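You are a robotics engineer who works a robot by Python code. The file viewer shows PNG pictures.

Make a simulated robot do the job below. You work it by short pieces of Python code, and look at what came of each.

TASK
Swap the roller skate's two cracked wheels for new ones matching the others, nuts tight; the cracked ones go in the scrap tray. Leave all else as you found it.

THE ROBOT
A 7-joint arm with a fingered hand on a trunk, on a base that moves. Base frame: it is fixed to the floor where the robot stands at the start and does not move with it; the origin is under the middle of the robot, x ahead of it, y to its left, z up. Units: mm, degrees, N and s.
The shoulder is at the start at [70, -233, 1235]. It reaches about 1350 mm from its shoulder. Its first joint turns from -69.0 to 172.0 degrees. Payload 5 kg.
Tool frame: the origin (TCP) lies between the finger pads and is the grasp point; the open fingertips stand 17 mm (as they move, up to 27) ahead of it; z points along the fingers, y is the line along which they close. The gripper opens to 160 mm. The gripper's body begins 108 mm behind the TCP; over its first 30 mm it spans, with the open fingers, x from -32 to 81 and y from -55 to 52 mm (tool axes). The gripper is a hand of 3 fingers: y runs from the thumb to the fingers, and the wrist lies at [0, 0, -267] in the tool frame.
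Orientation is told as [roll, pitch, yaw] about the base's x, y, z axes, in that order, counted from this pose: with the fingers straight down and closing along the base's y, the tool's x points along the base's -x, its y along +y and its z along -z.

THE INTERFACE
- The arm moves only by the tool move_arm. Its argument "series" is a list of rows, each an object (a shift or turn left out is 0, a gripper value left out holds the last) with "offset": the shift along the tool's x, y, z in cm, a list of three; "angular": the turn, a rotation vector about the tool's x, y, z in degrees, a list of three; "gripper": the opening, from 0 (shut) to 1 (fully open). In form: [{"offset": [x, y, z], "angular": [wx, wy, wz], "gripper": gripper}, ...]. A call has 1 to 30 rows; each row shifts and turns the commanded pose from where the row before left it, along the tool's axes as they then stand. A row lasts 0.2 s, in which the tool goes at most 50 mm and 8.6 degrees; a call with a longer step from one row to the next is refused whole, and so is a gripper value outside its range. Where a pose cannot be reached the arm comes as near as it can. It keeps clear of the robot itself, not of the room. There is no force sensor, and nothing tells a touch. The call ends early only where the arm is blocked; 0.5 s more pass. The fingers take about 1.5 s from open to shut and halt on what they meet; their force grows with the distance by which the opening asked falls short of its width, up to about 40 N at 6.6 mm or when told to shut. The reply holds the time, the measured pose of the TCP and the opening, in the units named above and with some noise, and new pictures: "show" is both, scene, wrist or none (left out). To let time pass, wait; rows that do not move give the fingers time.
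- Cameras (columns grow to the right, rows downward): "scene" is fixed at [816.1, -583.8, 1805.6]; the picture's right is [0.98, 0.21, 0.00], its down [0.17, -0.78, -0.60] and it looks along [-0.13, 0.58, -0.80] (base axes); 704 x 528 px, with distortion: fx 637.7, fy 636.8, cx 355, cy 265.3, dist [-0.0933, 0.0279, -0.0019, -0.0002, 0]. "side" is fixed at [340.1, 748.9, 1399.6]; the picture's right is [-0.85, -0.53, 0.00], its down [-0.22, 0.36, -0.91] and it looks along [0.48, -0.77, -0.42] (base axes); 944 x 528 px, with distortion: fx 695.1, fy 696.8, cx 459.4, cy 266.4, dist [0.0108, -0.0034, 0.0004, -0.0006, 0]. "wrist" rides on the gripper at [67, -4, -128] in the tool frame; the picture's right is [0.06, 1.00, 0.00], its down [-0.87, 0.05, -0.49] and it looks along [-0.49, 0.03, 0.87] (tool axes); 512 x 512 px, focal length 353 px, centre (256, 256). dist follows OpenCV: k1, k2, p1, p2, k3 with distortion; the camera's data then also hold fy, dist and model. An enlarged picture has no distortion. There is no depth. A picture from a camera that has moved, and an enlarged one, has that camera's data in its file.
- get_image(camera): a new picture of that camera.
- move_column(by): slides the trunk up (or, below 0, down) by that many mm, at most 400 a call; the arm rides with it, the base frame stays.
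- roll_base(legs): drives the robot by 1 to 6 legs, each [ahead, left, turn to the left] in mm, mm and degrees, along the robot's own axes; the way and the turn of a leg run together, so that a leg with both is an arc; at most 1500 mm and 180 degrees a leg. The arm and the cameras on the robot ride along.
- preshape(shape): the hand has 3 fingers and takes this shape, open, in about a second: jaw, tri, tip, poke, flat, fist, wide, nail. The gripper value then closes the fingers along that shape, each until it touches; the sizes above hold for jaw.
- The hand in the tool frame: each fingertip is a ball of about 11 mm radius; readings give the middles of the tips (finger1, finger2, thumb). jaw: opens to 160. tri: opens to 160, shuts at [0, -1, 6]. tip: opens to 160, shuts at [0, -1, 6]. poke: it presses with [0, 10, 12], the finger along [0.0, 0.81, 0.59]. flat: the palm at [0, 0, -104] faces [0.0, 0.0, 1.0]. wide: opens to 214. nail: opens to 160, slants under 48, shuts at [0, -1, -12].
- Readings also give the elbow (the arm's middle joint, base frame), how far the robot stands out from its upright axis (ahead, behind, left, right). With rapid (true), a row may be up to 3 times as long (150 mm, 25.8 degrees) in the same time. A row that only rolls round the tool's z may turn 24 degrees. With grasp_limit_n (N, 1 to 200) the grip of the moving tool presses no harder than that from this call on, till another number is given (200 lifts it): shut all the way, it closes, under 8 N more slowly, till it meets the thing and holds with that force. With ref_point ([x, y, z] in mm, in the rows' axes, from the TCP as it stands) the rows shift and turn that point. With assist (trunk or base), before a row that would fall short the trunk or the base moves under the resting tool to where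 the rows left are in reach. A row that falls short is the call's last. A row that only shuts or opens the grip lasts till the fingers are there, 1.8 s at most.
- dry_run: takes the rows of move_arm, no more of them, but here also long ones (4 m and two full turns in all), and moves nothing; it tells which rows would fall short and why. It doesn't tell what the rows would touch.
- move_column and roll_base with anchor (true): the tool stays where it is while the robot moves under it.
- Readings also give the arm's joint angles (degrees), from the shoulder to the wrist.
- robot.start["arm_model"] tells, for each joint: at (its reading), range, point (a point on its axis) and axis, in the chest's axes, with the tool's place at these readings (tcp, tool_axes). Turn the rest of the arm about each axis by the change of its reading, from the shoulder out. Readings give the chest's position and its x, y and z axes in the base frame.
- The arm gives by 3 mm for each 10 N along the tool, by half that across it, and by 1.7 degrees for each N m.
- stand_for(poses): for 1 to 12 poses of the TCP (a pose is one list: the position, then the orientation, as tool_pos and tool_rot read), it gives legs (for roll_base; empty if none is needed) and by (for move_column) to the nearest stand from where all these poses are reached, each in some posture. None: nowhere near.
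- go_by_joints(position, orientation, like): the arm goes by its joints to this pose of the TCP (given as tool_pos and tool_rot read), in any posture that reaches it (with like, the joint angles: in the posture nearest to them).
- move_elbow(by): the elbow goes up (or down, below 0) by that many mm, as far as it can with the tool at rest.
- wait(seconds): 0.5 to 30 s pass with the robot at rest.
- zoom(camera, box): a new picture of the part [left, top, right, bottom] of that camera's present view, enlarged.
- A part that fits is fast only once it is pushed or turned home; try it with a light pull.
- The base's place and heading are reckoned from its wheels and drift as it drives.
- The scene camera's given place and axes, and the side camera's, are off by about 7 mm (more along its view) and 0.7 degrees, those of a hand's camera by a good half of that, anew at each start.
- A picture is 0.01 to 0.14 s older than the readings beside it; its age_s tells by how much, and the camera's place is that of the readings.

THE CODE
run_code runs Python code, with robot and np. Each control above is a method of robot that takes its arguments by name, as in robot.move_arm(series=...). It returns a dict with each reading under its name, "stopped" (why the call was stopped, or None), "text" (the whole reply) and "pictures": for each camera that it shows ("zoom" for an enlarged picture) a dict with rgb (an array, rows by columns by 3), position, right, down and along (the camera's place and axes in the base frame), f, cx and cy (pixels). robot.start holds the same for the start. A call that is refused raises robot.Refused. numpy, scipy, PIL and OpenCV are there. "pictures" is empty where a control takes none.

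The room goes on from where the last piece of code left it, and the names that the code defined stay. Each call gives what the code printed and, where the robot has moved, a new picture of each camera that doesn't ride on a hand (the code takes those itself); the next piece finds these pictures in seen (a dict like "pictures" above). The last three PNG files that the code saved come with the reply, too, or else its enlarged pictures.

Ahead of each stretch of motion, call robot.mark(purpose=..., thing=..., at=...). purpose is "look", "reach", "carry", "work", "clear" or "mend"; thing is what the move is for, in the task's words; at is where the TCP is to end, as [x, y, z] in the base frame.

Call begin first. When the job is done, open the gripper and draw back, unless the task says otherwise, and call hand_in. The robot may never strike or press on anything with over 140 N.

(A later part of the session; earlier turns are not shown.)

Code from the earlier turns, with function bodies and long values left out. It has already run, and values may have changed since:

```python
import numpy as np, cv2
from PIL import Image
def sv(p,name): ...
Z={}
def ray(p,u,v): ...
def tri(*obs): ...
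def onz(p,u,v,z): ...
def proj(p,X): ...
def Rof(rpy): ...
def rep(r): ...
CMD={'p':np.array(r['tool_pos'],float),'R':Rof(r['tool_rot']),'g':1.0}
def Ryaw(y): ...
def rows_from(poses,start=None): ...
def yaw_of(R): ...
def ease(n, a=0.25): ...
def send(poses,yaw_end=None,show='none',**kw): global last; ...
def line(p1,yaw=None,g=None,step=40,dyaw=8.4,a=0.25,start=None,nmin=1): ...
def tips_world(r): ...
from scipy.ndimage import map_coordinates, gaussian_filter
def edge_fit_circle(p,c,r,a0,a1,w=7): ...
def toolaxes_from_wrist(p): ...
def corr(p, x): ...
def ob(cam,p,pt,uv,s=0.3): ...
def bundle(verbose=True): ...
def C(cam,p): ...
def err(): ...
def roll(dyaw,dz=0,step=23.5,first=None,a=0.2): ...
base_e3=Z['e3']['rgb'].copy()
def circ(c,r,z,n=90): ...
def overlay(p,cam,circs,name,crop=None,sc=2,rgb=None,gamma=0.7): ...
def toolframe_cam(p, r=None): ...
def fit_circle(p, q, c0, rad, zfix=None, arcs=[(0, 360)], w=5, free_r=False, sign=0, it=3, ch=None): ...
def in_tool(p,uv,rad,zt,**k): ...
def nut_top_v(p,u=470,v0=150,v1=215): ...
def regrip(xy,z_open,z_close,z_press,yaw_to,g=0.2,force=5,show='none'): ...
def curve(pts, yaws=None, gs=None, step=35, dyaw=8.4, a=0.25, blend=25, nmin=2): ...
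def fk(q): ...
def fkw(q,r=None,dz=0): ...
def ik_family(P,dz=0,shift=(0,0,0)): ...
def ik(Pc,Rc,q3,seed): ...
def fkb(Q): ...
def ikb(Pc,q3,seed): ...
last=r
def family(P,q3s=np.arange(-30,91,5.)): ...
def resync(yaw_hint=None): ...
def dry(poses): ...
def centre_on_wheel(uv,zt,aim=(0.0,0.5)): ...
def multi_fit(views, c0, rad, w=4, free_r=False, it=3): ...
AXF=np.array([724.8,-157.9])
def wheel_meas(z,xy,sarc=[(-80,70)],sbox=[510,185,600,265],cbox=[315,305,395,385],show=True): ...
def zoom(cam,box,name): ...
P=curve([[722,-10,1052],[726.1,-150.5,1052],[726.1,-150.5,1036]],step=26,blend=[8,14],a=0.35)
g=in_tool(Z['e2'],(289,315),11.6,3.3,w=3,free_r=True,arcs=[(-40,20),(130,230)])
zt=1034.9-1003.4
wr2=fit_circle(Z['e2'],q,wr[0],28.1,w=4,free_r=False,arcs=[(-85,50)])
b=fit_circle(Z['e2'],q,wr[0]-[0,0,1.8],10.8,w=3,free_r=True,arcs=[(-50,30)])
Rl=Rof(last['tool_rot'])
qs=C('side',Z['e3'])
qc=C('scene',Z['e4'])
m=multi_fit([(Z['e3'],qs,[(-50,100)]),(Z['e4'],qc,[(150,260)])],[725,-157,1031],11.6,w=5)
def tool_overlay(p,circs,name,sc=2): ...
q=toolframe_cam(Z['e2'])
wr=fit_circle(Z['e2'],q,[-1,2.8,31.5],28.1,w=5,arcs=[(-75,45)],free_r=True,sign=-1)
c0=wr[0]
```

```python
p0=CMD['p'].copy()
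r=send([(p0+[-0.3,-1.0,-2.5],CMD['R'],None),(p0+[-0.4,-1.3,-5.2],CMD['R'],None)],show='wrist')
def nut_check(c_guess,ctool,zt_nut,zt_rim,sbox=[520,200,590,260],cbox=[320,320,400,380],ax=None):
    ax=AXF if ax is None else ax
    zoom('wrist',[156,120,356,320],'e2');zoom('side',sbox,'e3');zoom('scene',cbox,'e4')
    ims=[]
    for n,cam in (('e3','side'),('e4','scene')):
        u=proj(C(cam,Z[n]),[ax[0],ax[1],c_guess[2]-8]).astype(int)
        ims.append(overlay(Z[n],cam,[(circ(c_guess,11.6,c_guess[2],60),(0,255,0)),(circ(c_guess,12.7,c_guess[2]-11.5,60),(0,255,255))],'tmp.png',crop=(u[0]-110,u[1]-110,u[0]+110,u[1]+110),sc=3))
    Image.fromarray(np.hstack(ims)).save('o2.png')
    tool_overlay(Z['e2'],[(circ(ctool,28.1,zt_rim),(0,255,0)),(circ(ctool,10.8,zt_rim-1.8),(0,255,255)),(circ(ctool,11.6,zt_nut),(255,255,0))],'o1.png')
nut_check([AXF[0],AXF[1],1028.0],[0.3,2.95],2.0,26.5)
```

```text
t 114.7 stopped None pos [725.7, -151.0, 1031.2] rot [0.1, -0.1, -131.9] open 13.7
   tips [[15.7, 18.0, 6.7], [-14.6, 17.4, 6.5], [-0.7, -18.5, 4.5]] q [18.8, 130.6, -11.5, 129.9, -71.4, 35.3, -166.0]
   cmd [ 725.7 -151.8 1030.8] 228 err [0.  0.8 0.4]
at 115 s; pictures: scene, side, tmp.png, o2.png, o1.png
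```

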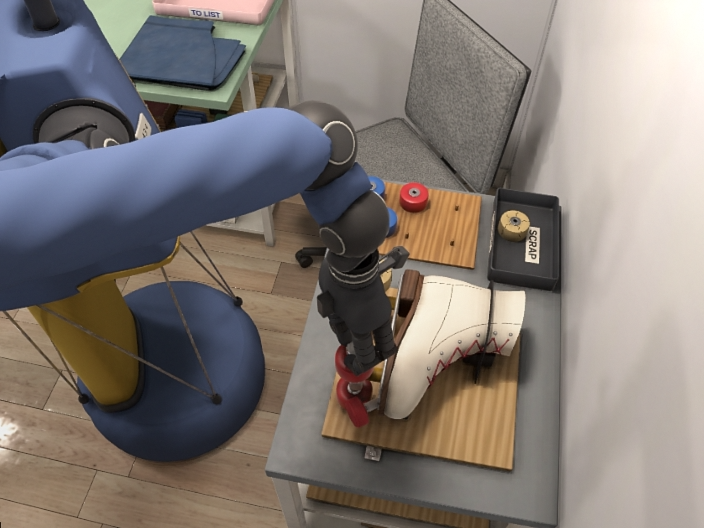

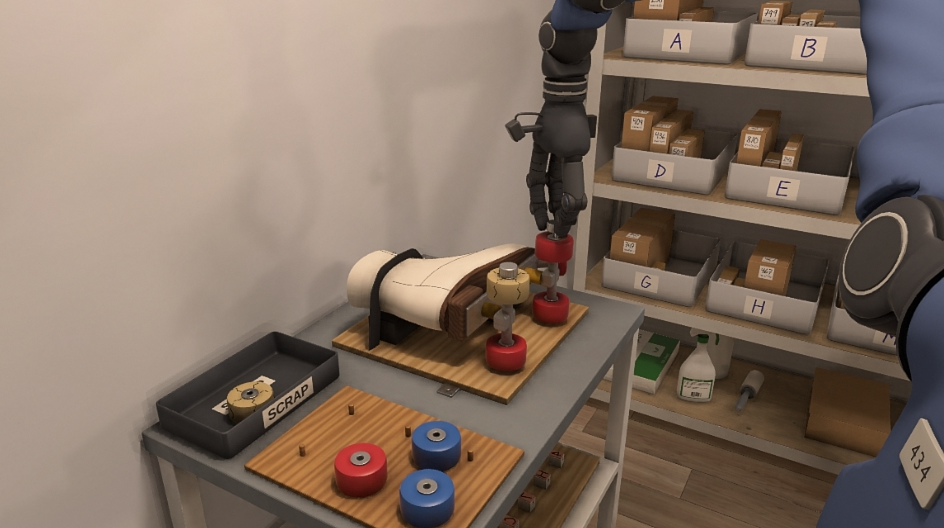

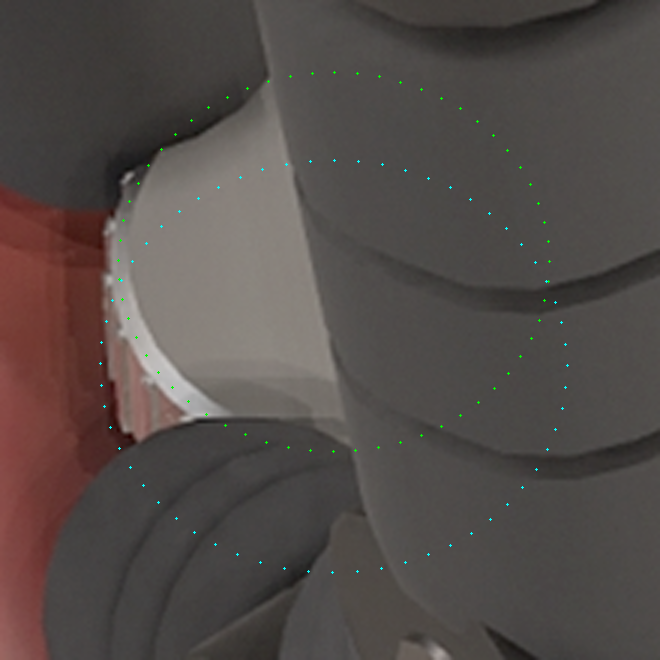

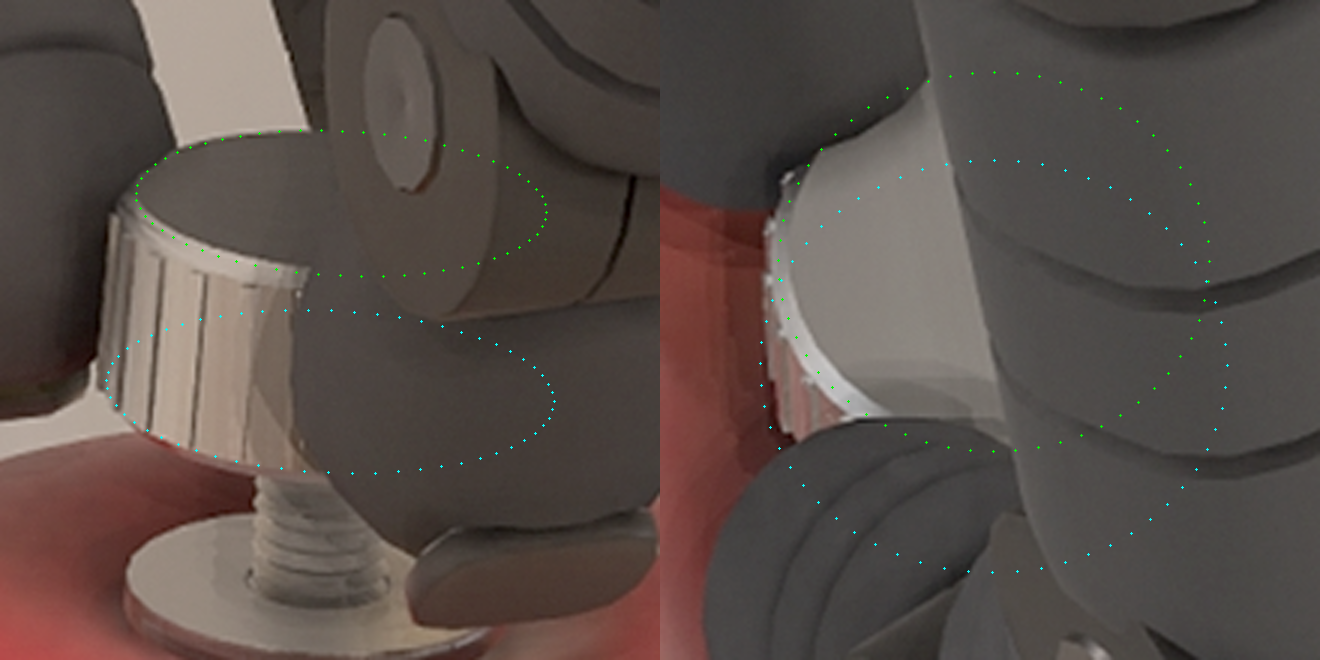

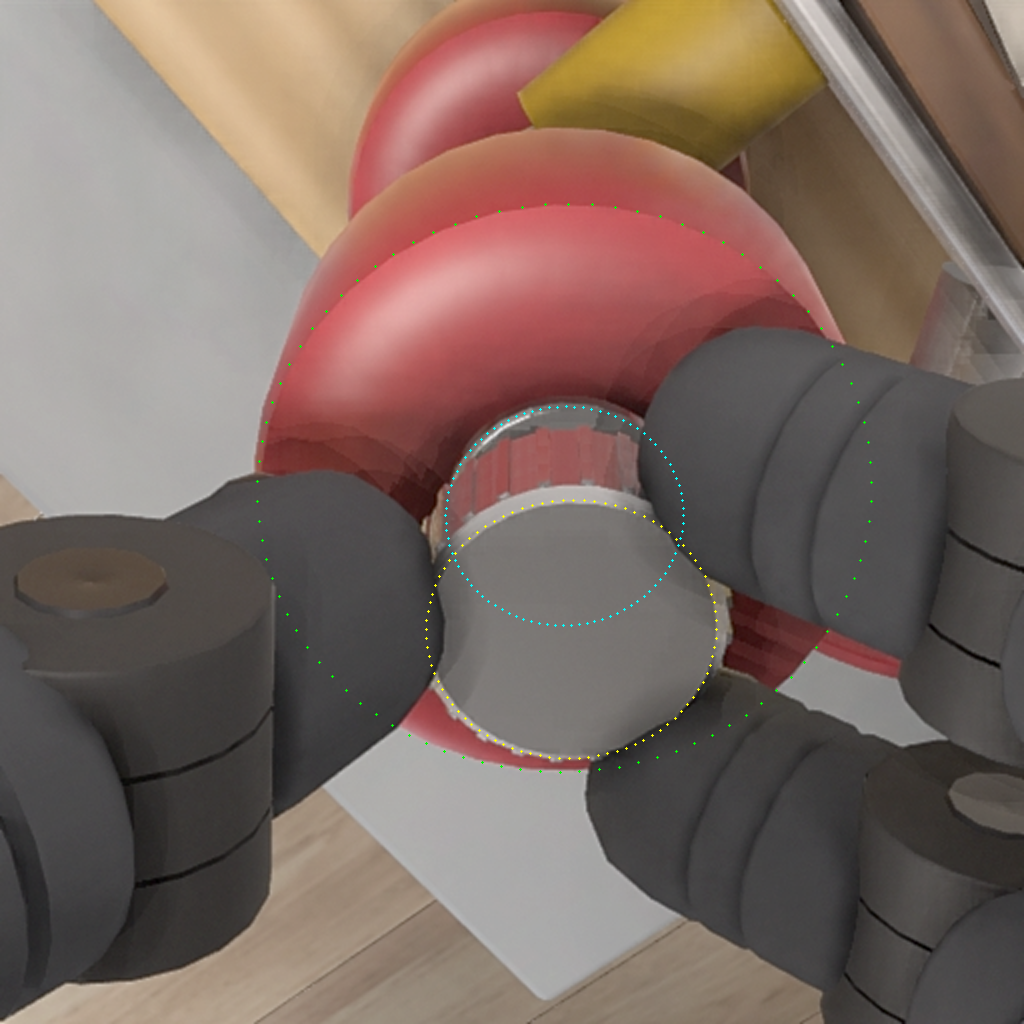

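```python
p0=CMD['p'].copy()
r=send([(p0+[-0.3,0,-2],CMD['R'],None),(p0+[-0.3,0,-4],CMD['R'],None),(p0+[-0.3,0,-6],CMD['R'],None)],show='wrist')
nut_check([AXF[0],AXF[1],1022.5],[0.3,2.95],2.0,21)
```

```text
t 115.7 stopped None pos [725.1, -150.9, 1021.6] rot [0.1, -0.1, -131.9] open 13.9
   tips [[14.5, 17.4, 5.7], [-14.6, 17.4, 6.5], [0.0, -17.6, 4.2]] q [18.6, 130.1, -11.8, 130.2, -71.2, 34.6, -165.6]
   cmd [ 725.4 -151.8 1024.8] 228 err [-0.3  0.9 -3.2]
at 116 s; pictures: scene, side, tmp.png, o2.png, o1.png
```

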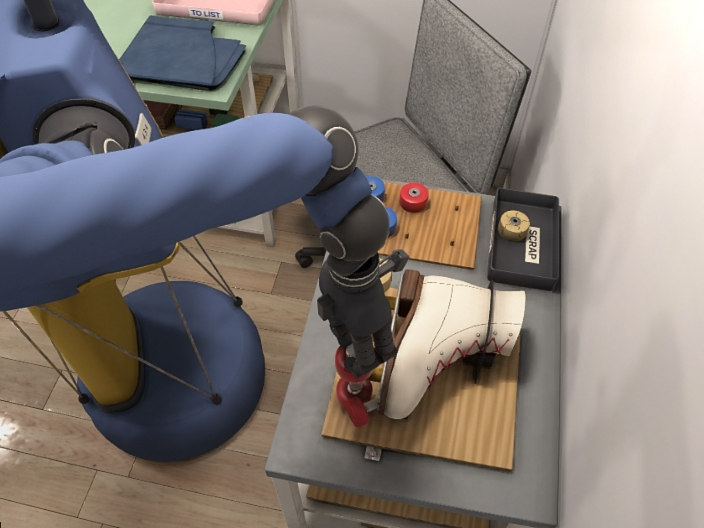

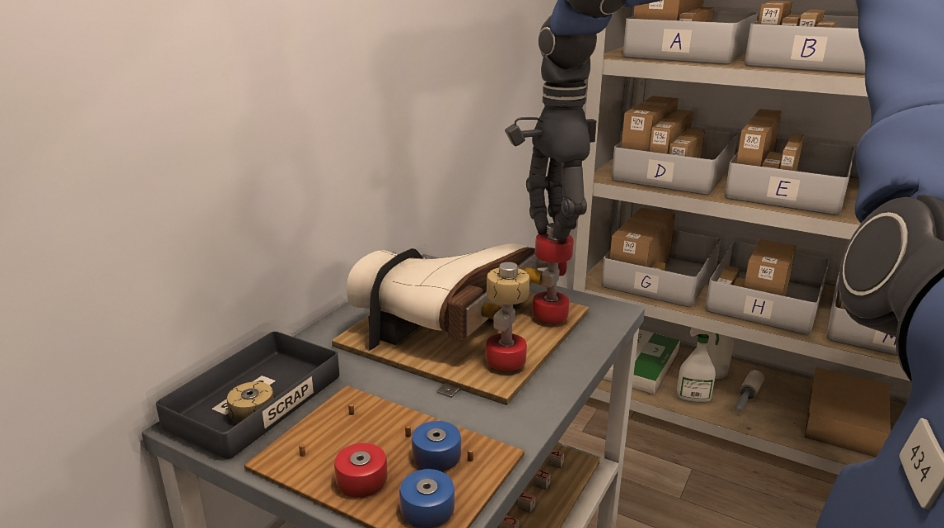

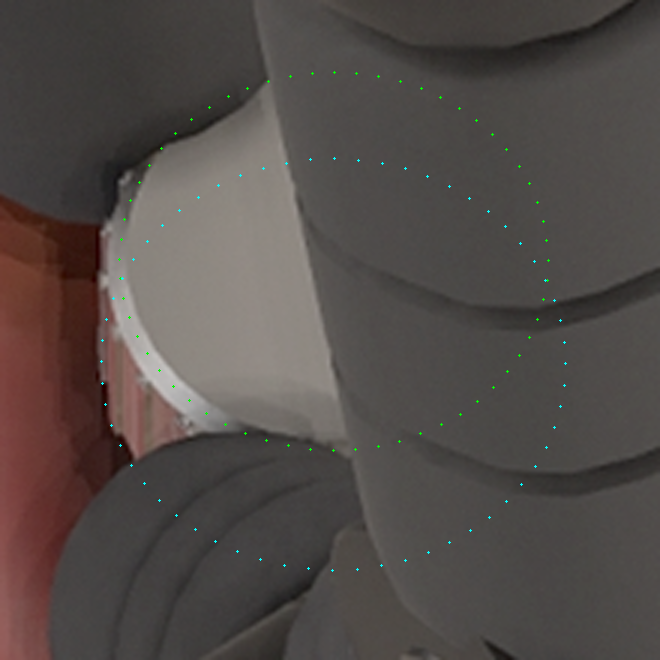

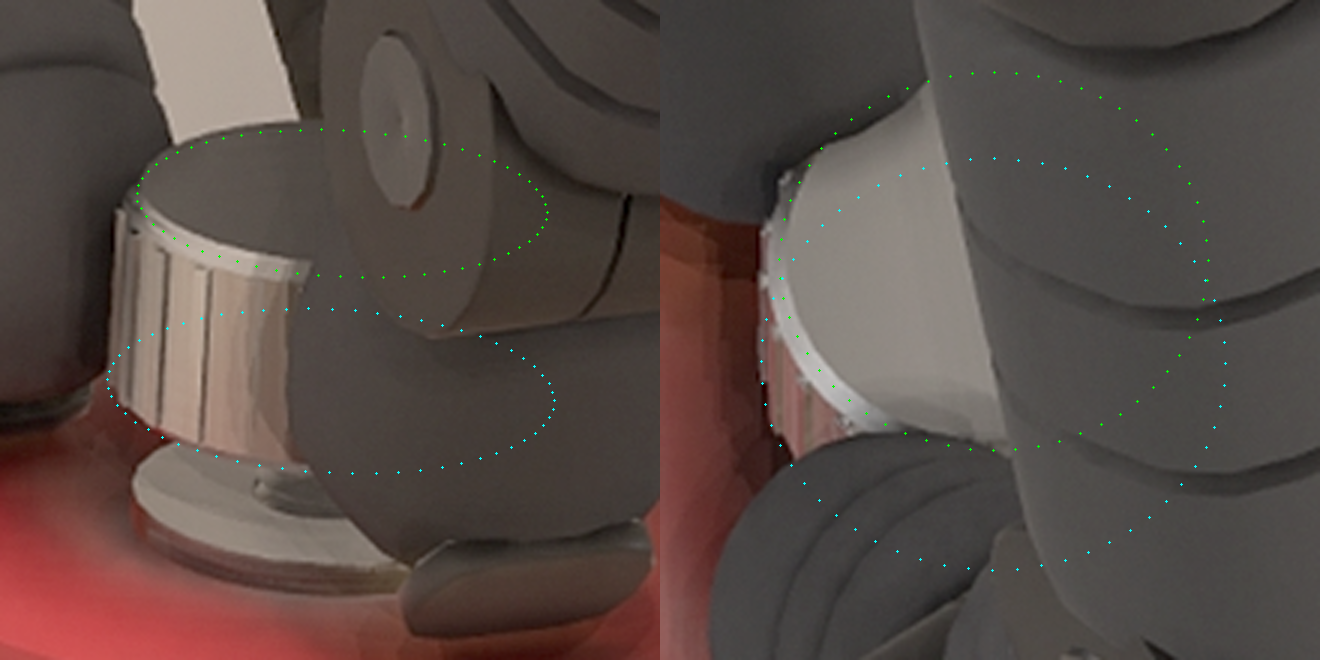

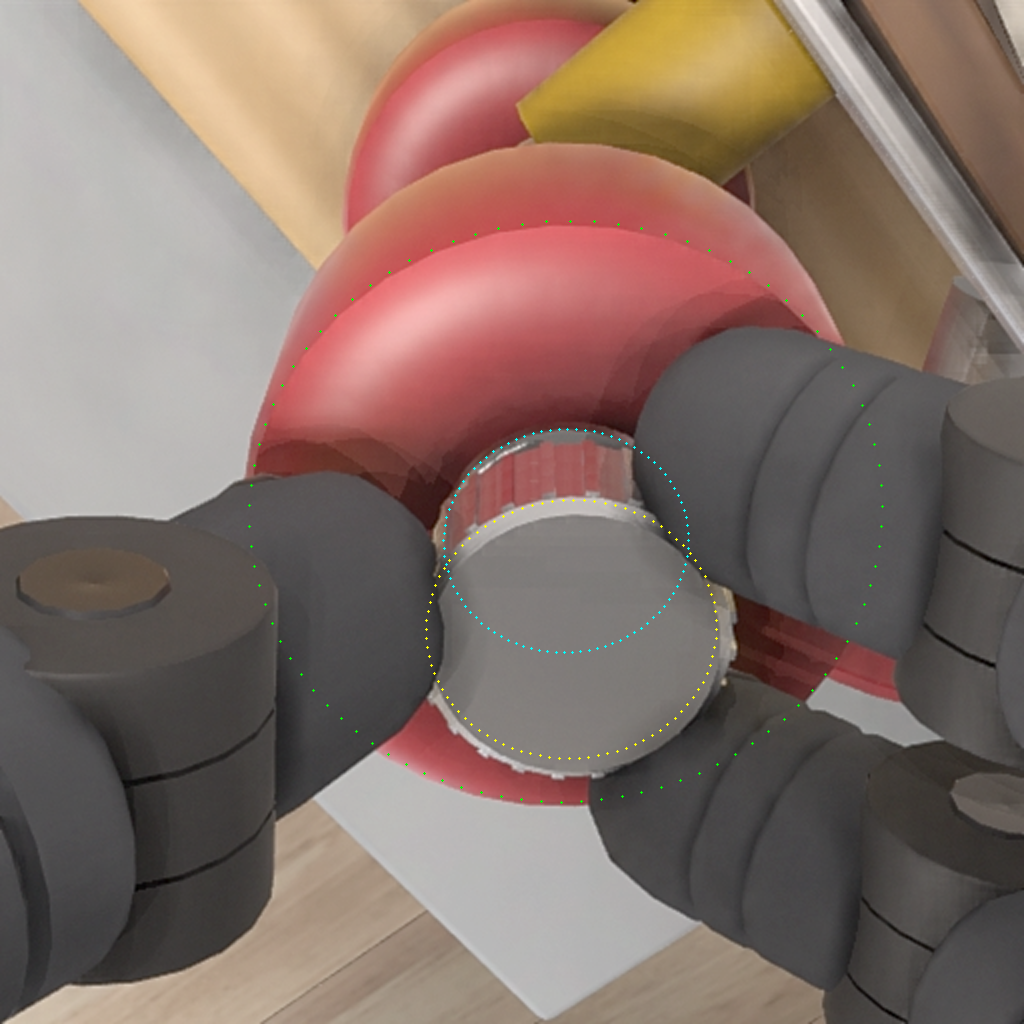

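```python
robot.mark(purpose='work',thing='front nut',at=[728,-153,1023])
def roll_ecc(dyaw,ecc,dz=0,step=23.5,a=0.15):
    ecc=np.array([ecc[0],ecc[1],0.]);c=CMD['p']+Ryaw(CMD['yaw'])@ecc
    return [(c-R_@ecc+(p_-CMD['p']),R_,None) for p_,R_,_ in roll(dyaw,dz,step,a=a)],c
P,cF=roll_ecc(-330,(0.0,3.3),dz=0.0);print(cF)
try:
    r=send(P,yaw_end=CMD['yaw']-330,grasp_limit_n=10,show='wrist')
    zoom('side',[520,205,590,265],'e3');zoom('wrist',[156,160,356,360],'e2')
except robot.Refused as e: print('refused',e)
```

```text
[ 727.85 -154.01 1024.8 ]
t 119.8 stopped None pos [725.3, -153.3, 1022.5] rot [-0.2, -0.2, -102.1] open 14.5
   tips [[15.0, 16.9, 6.2], [-14.6, 17.4, 6.5], [0.5, -18.7, 5.0]] q [18.2, 131.9, -13.2, 130.2, -68.8, 35.0, 164.4]
   cmd [ 724.62 -153.32 1024.8 ] -102 err [ 0.68  0.02 -2.3 ]
at 120 s; pictures: scene, side, e3.png, e2.png
```

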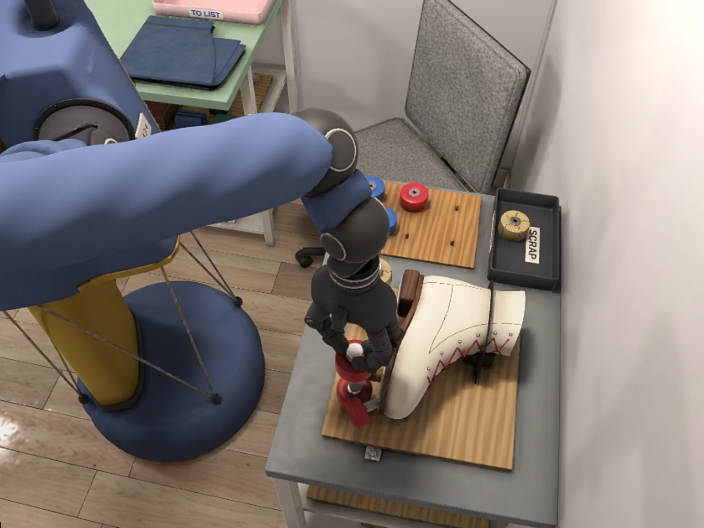

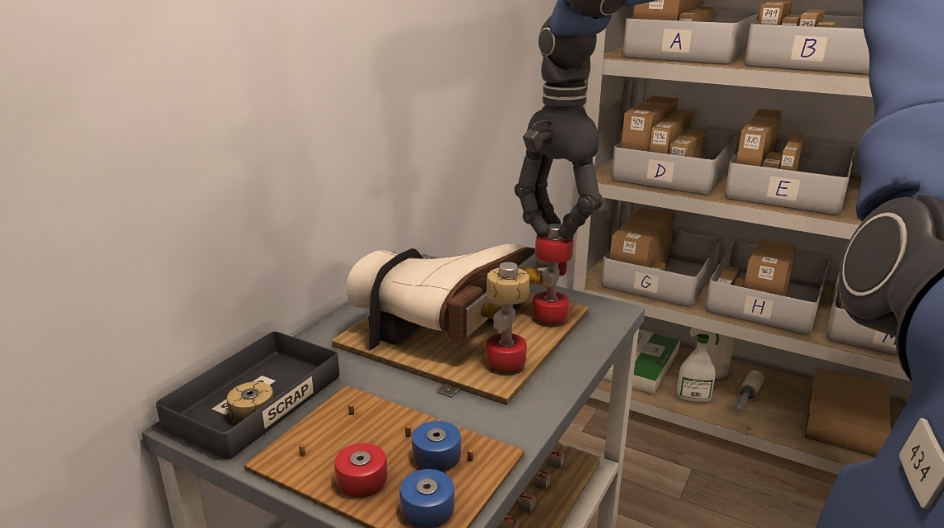

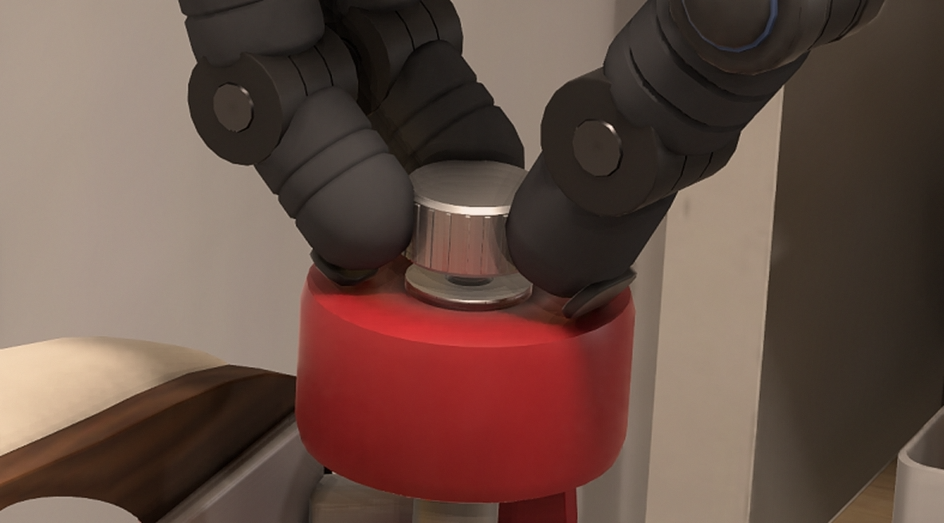

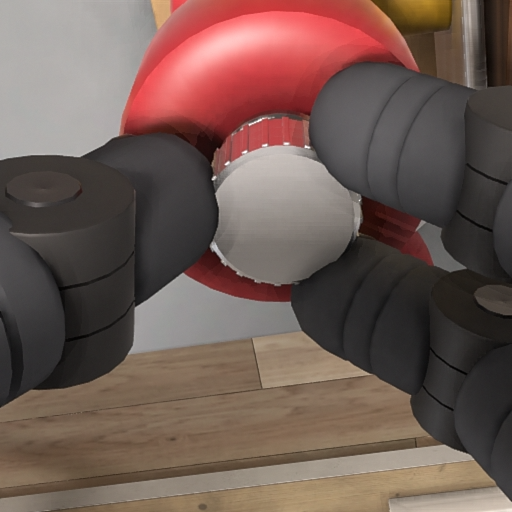

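```python
def top_edge(p,u0=462,u1=484,v0=145,v1=190):
    g=gaussian_filter(p['rgb'].astype(float),(0.7,0,0))[v0:v1,u0:u1].mean(1);d=np.linalg.norm(np.gradient(g,axis=0),axis=1);i=d.argmax()
    return v0+i+0.5*(d[i-1]-d[i+1])/(d[i-1]-2*d[i]+d[i+1])
def bright_line(p,u0=462,u1=478,v0=195,v1=240):
    g=p['rgb'].astype(float).sum(2)[v0:v1,u0:u1].mean(1);d=np.gradient(gaussian_filter(g,0.7));i=d.argmax()
    return v0+i+0.5*(d[i-1]-d[i+1])/(d[i-1]-2*d[i]+d[i+1])
print('tight ref',bright_line({'rgb':base_e3}),'now',bright_line(Z['e3']))
cF2=np.array([cF[0],cF[1]])
for k in range(2):
    r=regrip(cF2,1027.8,1027.3,1024.3,228,force=4)
    zoom('side',[520,205,590,265],'e4')
    if r['opening']>22: print('caught');break
    r=send(roll(-333,dz=-0.3,a=0.12),yaw_end=228-333,grasp_limit_n=10)
    zoom('side',[520,205,590,265],'e3');print('edge',bright_line(Z['e3']))
    if r['opening']<11 or r['tool_pos'][2]>1027: print('climbed');break
zoom('wrist',[156,160,356,360],'e2');
```

```text
tight ref 227.42472857510123 now 206.43661817544486
t 125.7 stopped None pos [727.8, -155.5, 1024.8] rot [0.2, 0.0, -132.1] open 15.4
   tips [[14.6, 16.4, 5.5], [-14.6, 14.7, 6.2], [0.5, -22.2, 5.4]] q [17.6, 133.8, -14.4, 130.0, -66.2, 35.3, -165.6]
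   cmd [ 727.85 -154.01 1024.3 ] 228 err [-0.05 -1.49  0.5 ]
t 129.9 stopped None pos [727.8, -155.5, 1023.6] rot [-0.1, -0.3, -105.0] open 13.7
   tips [[14.6, 16.4, 5.5], [-14.6, 14.7, 6.2], [0.3, -21.4, 5.4]] q [18.7, 129.6, -11.6, 129.7, -72.2, 34.6, 166.7]
   cmd [ 727.85 -154.01 1024.  ] -105 err [-0.05 -1.49 -0.4 ]
edge 212.7646295425244
t 136.6 stopped None pos [729.1, -154.7, 1025.9] rot [0.2, 0.1, -131.9] open 12.1
   tips [[14.4, 17.0, 6.4], [-15.2, 13.6, 6.8], [-0.4, -21.3, 4.9]] q [17.7, 133.9, -14.3, 129.9, -66.3, 35.4, -165.8]
   cmd [ 727.85 -154.01 1024.3 ] 228 err [ 1.25 -0.69  1.6 ]
t 140.7 stopped None pos [729.6, -155.0, 1025.4] rot [0.1, -0.3, -105.2] open 13.1
   tips [[15.2, 13.3, 6.5], [-15.6, 13.3, 6.1], [0.4, -20.6, 4.3]] q [18.7, 129.8, -11.8, 129.6, -71.9, 34.5, 167.0]
   cmd [ 727.85 -154.01 1024.  ] -105 err [ 1.75 -0.99  1.4 ]
edge 218.96320265839208
at 141 s; pictures: scene, side, e4.png, e3.png, e2.png
```

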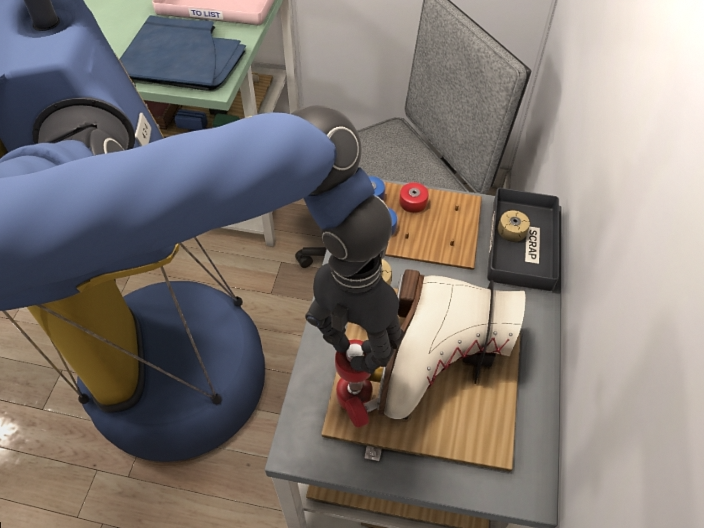

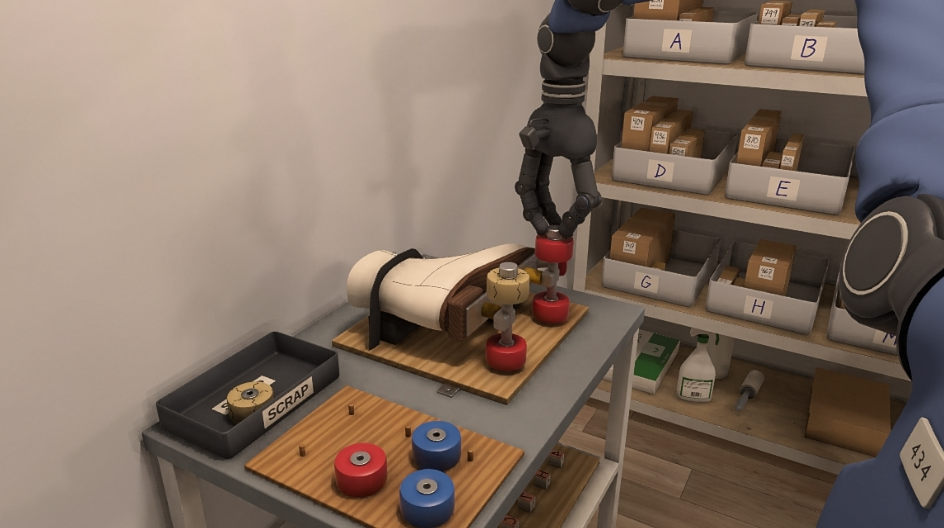

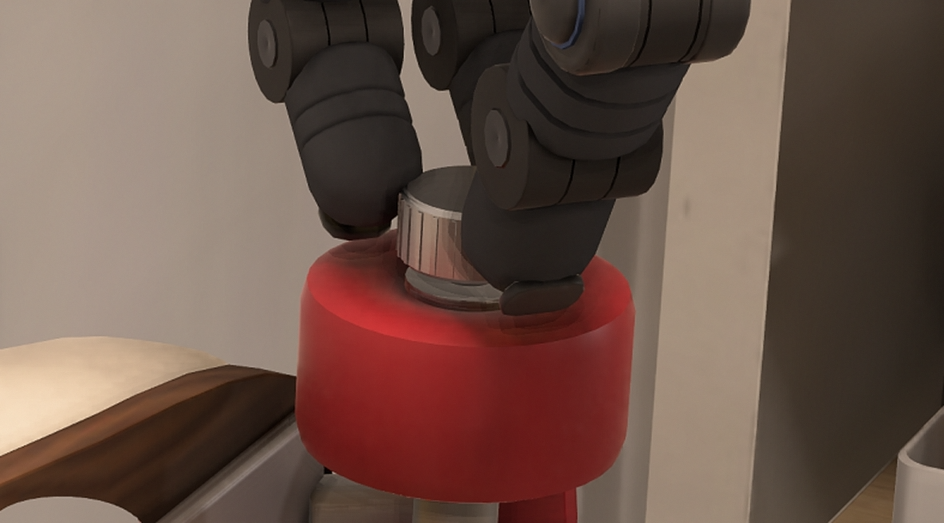

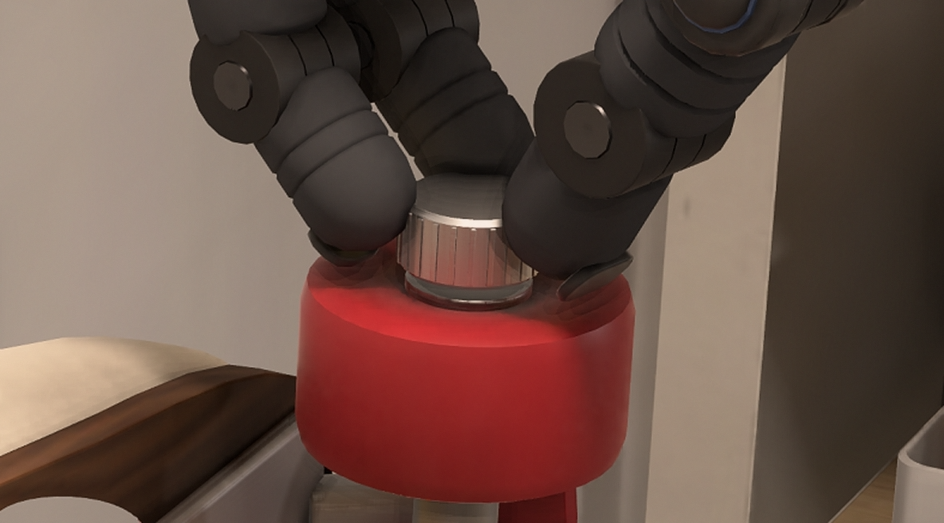

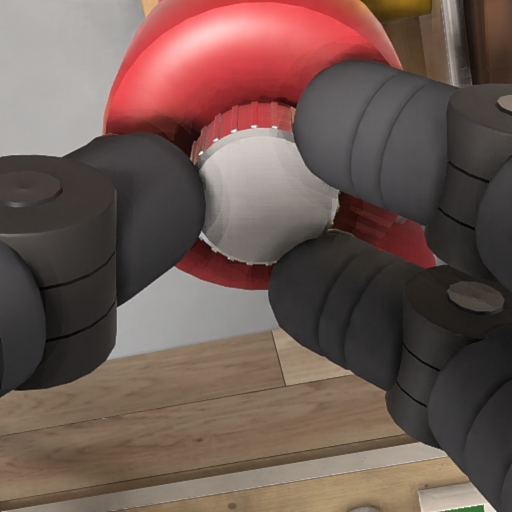

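```python
r=regrip(cF2,1025.5,1024.2,1020.8,228,force=4)
zoom('side',[520,205,590,265],'e4')
if r['opening']>22: print('caught')
else:
    r=send(roll(-333,dz=-0.5,a=0.12),yaw_end=228-333,grasp_limit_n=10)
    zoom('side',[520,205,590,265],'e3');print('edge',bright_line(Z['e3']))
zoom('wrist',[156,160,356,360],'e2');
```

```text
t 147.2 stopped None pos [729.3, -155.1, 1023.5] rot [0.1, 0.3, -132.1] open 14.6
   tips [[15.6, 14.9, 7.5], [-14.6, 14.1, 5.4], [0.1, -23.6, 5.6]] q [17.8, 133.8, -14.8, 129.9, -65.9, 35.2, -165.6]
   cmd [ 727.85 -154.01 1020.8 ] 228 err [ 1.45 -1.09  2.7 ]
t 151.2 stopped None pos [730.0, -154.5, 1022.3] rot [-0.3, 0.0, -105.3] open 14.0
   tips [[14.8, 11.9, 5.5], [-15.5, 13.4, 6.2], [0.2, -22.1, 3.8]] q [18.8, 129.2, -11.8, 129.4, -72.3, 34.5, 166.8]
   cmd [ 727.85 -154.01 1020.3 ] -105 err [ 2.15 -0.49  2.  ]
edge 225.07105556883042
at 151 s; pictures: scene, side, e4.png, e3.png, e2.png
```

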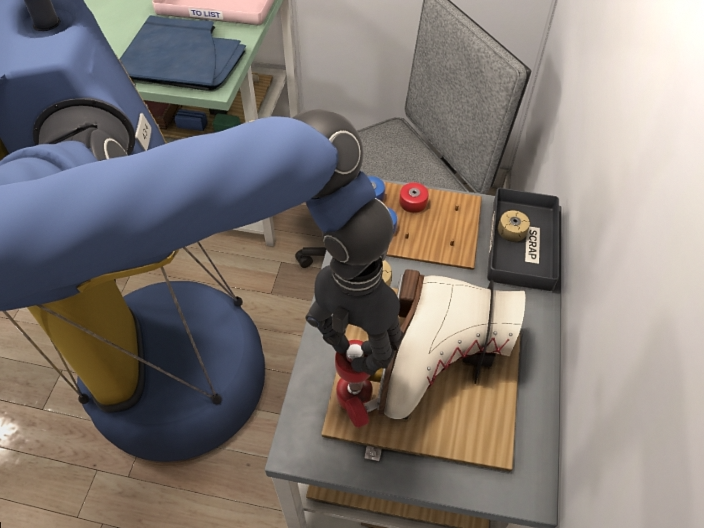

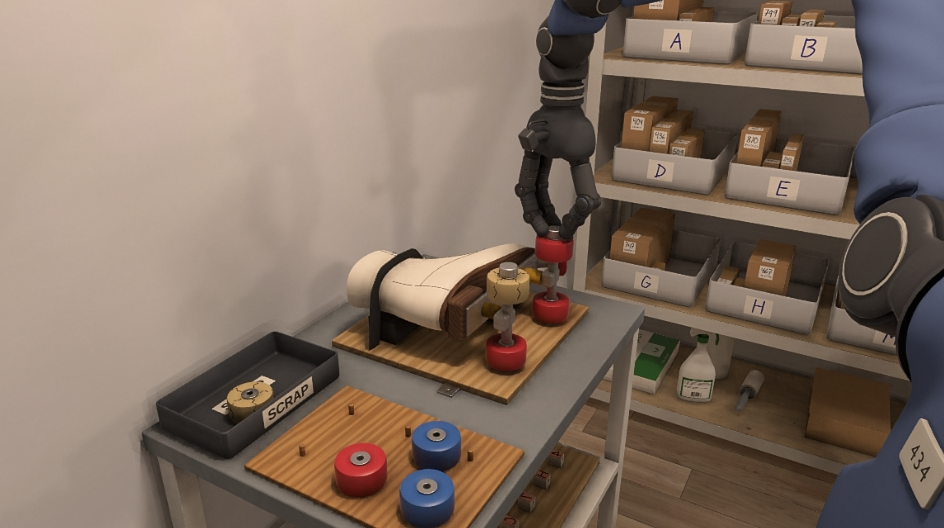

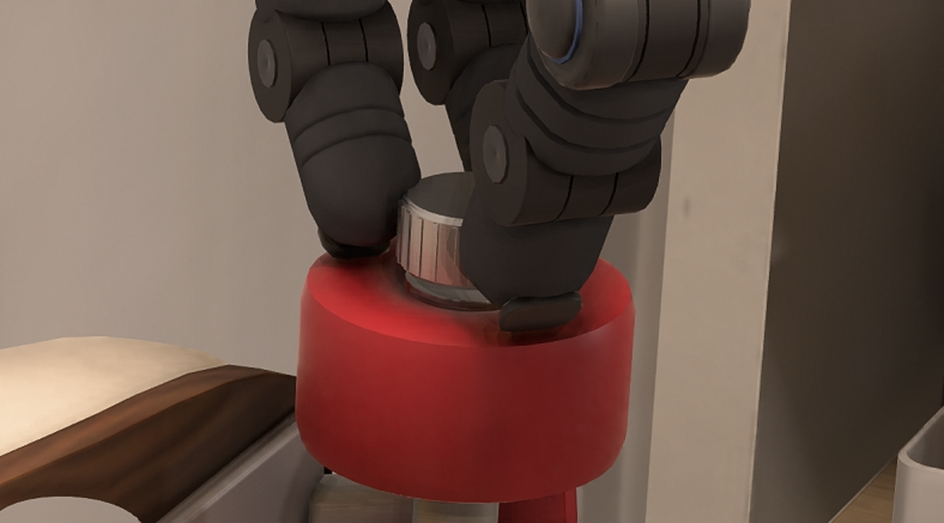

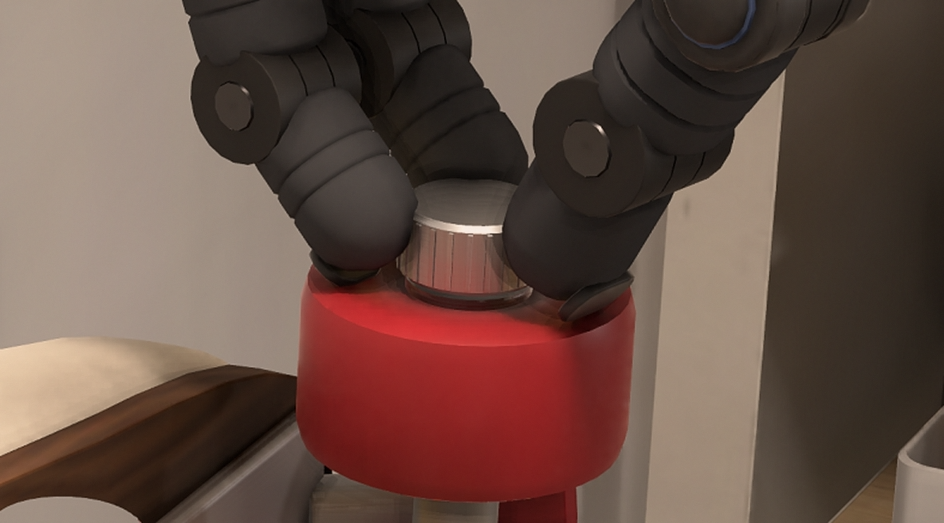

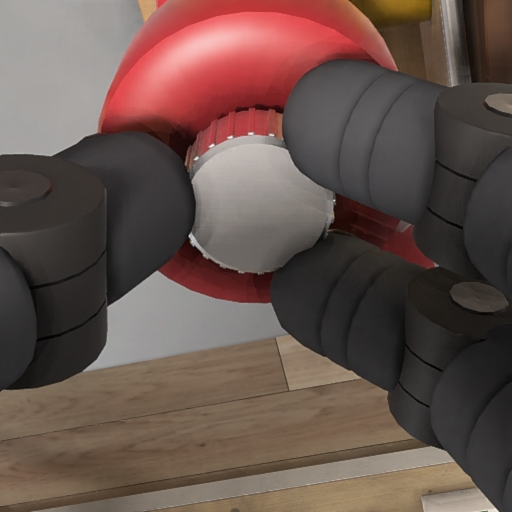

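```python
cF2=cF2+[-0.5,0]
r=regrip(cF2,1025.0,1024.0,1020.0,65,force=4)
zoom('side',[520,205,590,265],'e4')
def knurl_phase(p,q,c,z,a0,a1,r=12.65,dz=(0,),plot=False):
    a=np.arange(a0,a1,0.25);im=p['rgb'].astype(float).sum(2);v=0
    for k in dz:
        u=np.array([proj(q,[c[0]+r*np.cos(t),c[1]+r*np.sin(t),z+k]) for t in np.radians(a)])
        v=v+map_coordinates(im,[u[:,1],u[:,0]],order=3)
    v=v/len(dz);v=v-gaussian_filter(v,16)
    F=(v*np.hanning(len(a))*np.exp(-1j*24*np.radians(a))).sum()
    return (-np.degrees(np.angle(F))/24)%15,abs(F)/len(a)
if r['opening']>22: print('caught')
else:
    r=send(roll(-105,dz=-0.4,a=0.25),yaw_end=65-105,grasp_limit_n=12)
    zoom('side',[520,205,590,265],'e3');print('edge',bright_line(Z['e3']))
zoom('wrist',[206,190,316,300],'k0');
```

```text
t 156.4 stopped None pos [727.2, -155.0, 1022.8] rot [0.0, -0.1, 65.0] open 15.4
   tips [[14.8, 11.9, 5.5], [-15.4, 15.5, 5.8], [-0.2, -23.9, 5.0]] q [17.5, 134.5, -15.2, 130.2, -64.8, 35.3, -2.5]
   cmd [ 727.35 -154.01 1020.  ] 65 err [-0.15 -0.99  2.8 ]
t 158.2 stopped None pos [728.9, -152.1, 1021.5] rot [0.3, 0.2, -39.7] open 14.9
   tips [[15.1, 10.4, 6.1], [-14.3, 14.6, 6.0], [-0.3, -21.8, 4.0]] q [19.1, 129.4, -12.1, 129.8, -71.6, 34.4, 101.6]
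   cmd [ 727.35 -154.01 1019.6 ] -40 err [1.55 1.91 1.9 ]
edge 195.09506131191105
at 158 s; pictures: scene, side, e4.png, e3.png, k0.png
```

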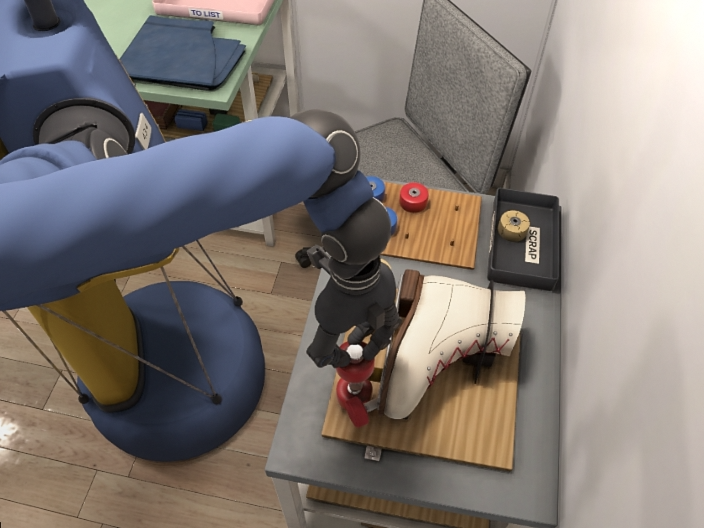

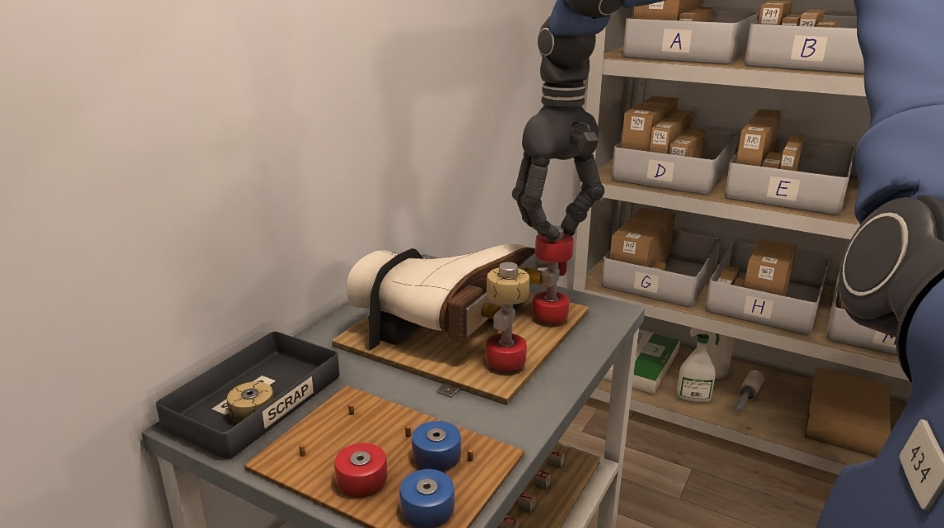

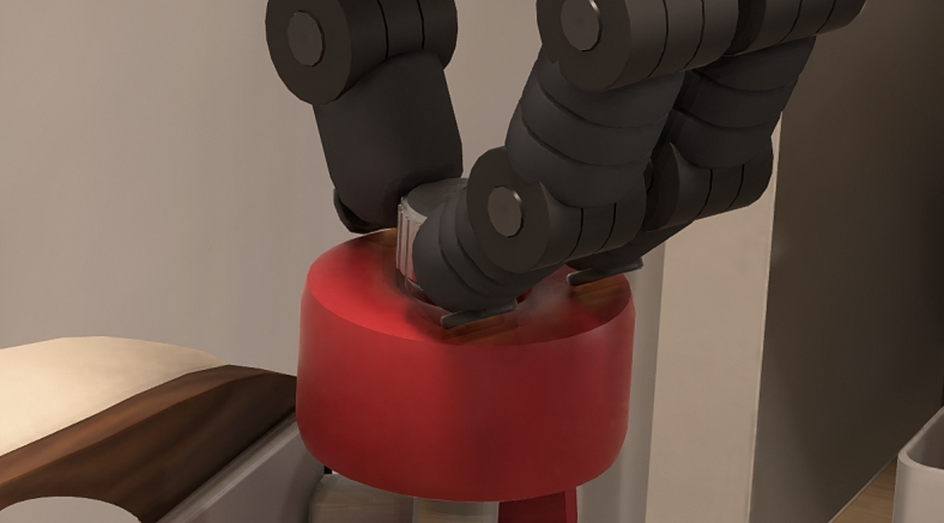

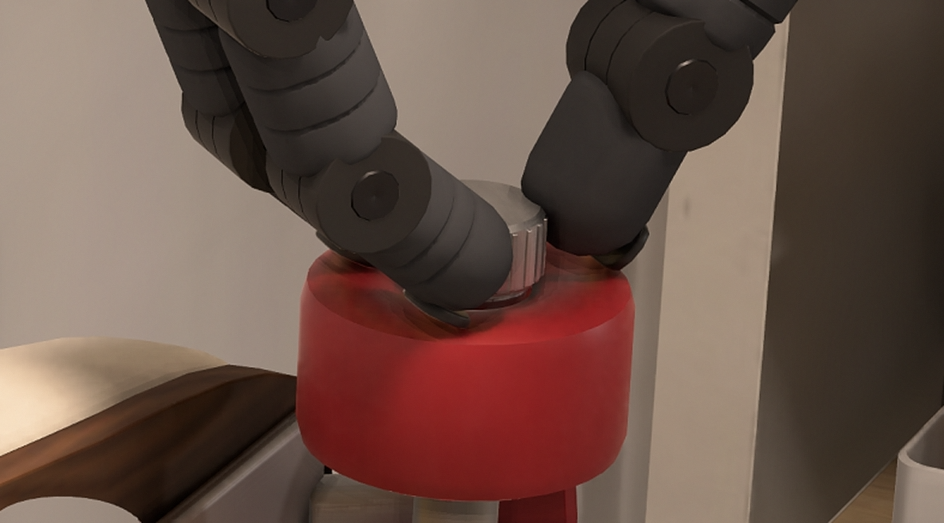

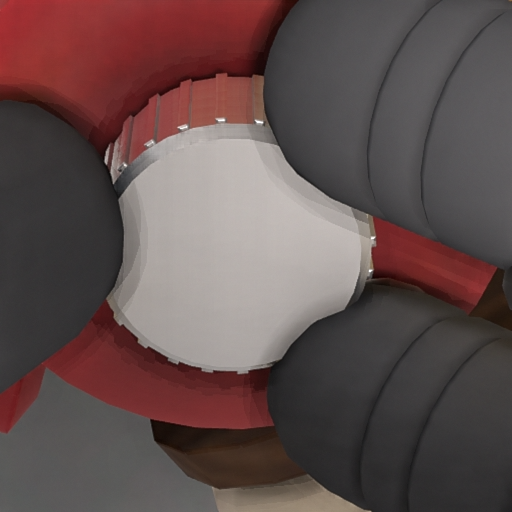

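```python
def tick_angles(p,uvs,ctr,zt):
    q=toolframe_cam(p);c=onz(q,*ctr,zt)
    return [round(float(np.degrees(np.arctan2(*(onz(q,*u,zt+1)-c)[[1,0]]))),1) for u in uvs]
def wphase(p,ctr=(242,254),zt=4.0):
    q=toolframe_cam(p);c=onz(q,*ctr,zt)
    c,rad,res=fit_circle(p,q,c,11.6,w=8,free_r=False,arcs=[(-55,5),(150,215)])
    ph=knurl_phase(p,q,c,c[2],-55,8,r=12.6,dz=(0.9,1.1,1.3))
    return ph,c
print(wphase(Z['k0']))
p0=CMD['p'].copy()
P=[(p0+[0,0,-1],CMD['R'],0.0)]+[(p0+[0,0,-1],Ryaw(CMD['yaw']-k),None) for k in (7,15,22)]
r=send(P,yaw_end=CMD['yaw']-22,grasp_limit_n=200)
zoom('side',[520,205,590,265],'e3');zoom('wrist',[206,190,316,300],'k1');print(wphase(Z['k1']),bright_line(Z['e3']))
```

```text
((np.float64(8.669448751212702), np.float64(5.3709171914478535)), array([-1.12, -1.72,  2.29]))
t 159.4 stopped None pos [728.9, -151.7, 1021.0] rot [0.0, 0.2, -61.3] open 14.5
   tips [[15.2, 9.5, 5.3], [-14.2, 12.8, 6.1], [0.1, -21.6, 3.1]] q [18.0, 131.5, -13.4, 129.9, -68.6, 34.8, 123.6]
   cmd [ 727.35 -154.01 1018.6 ] -62 err [1.55 2.31 2.4 ]
((np.float64(5.955340426814593), np.float64(1.4678325673530732)), array([ 2.87, -1.73, -5.37])) 211.43594699121454
at 159 s; pictures: scene, side, e3.png, k1.png
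```

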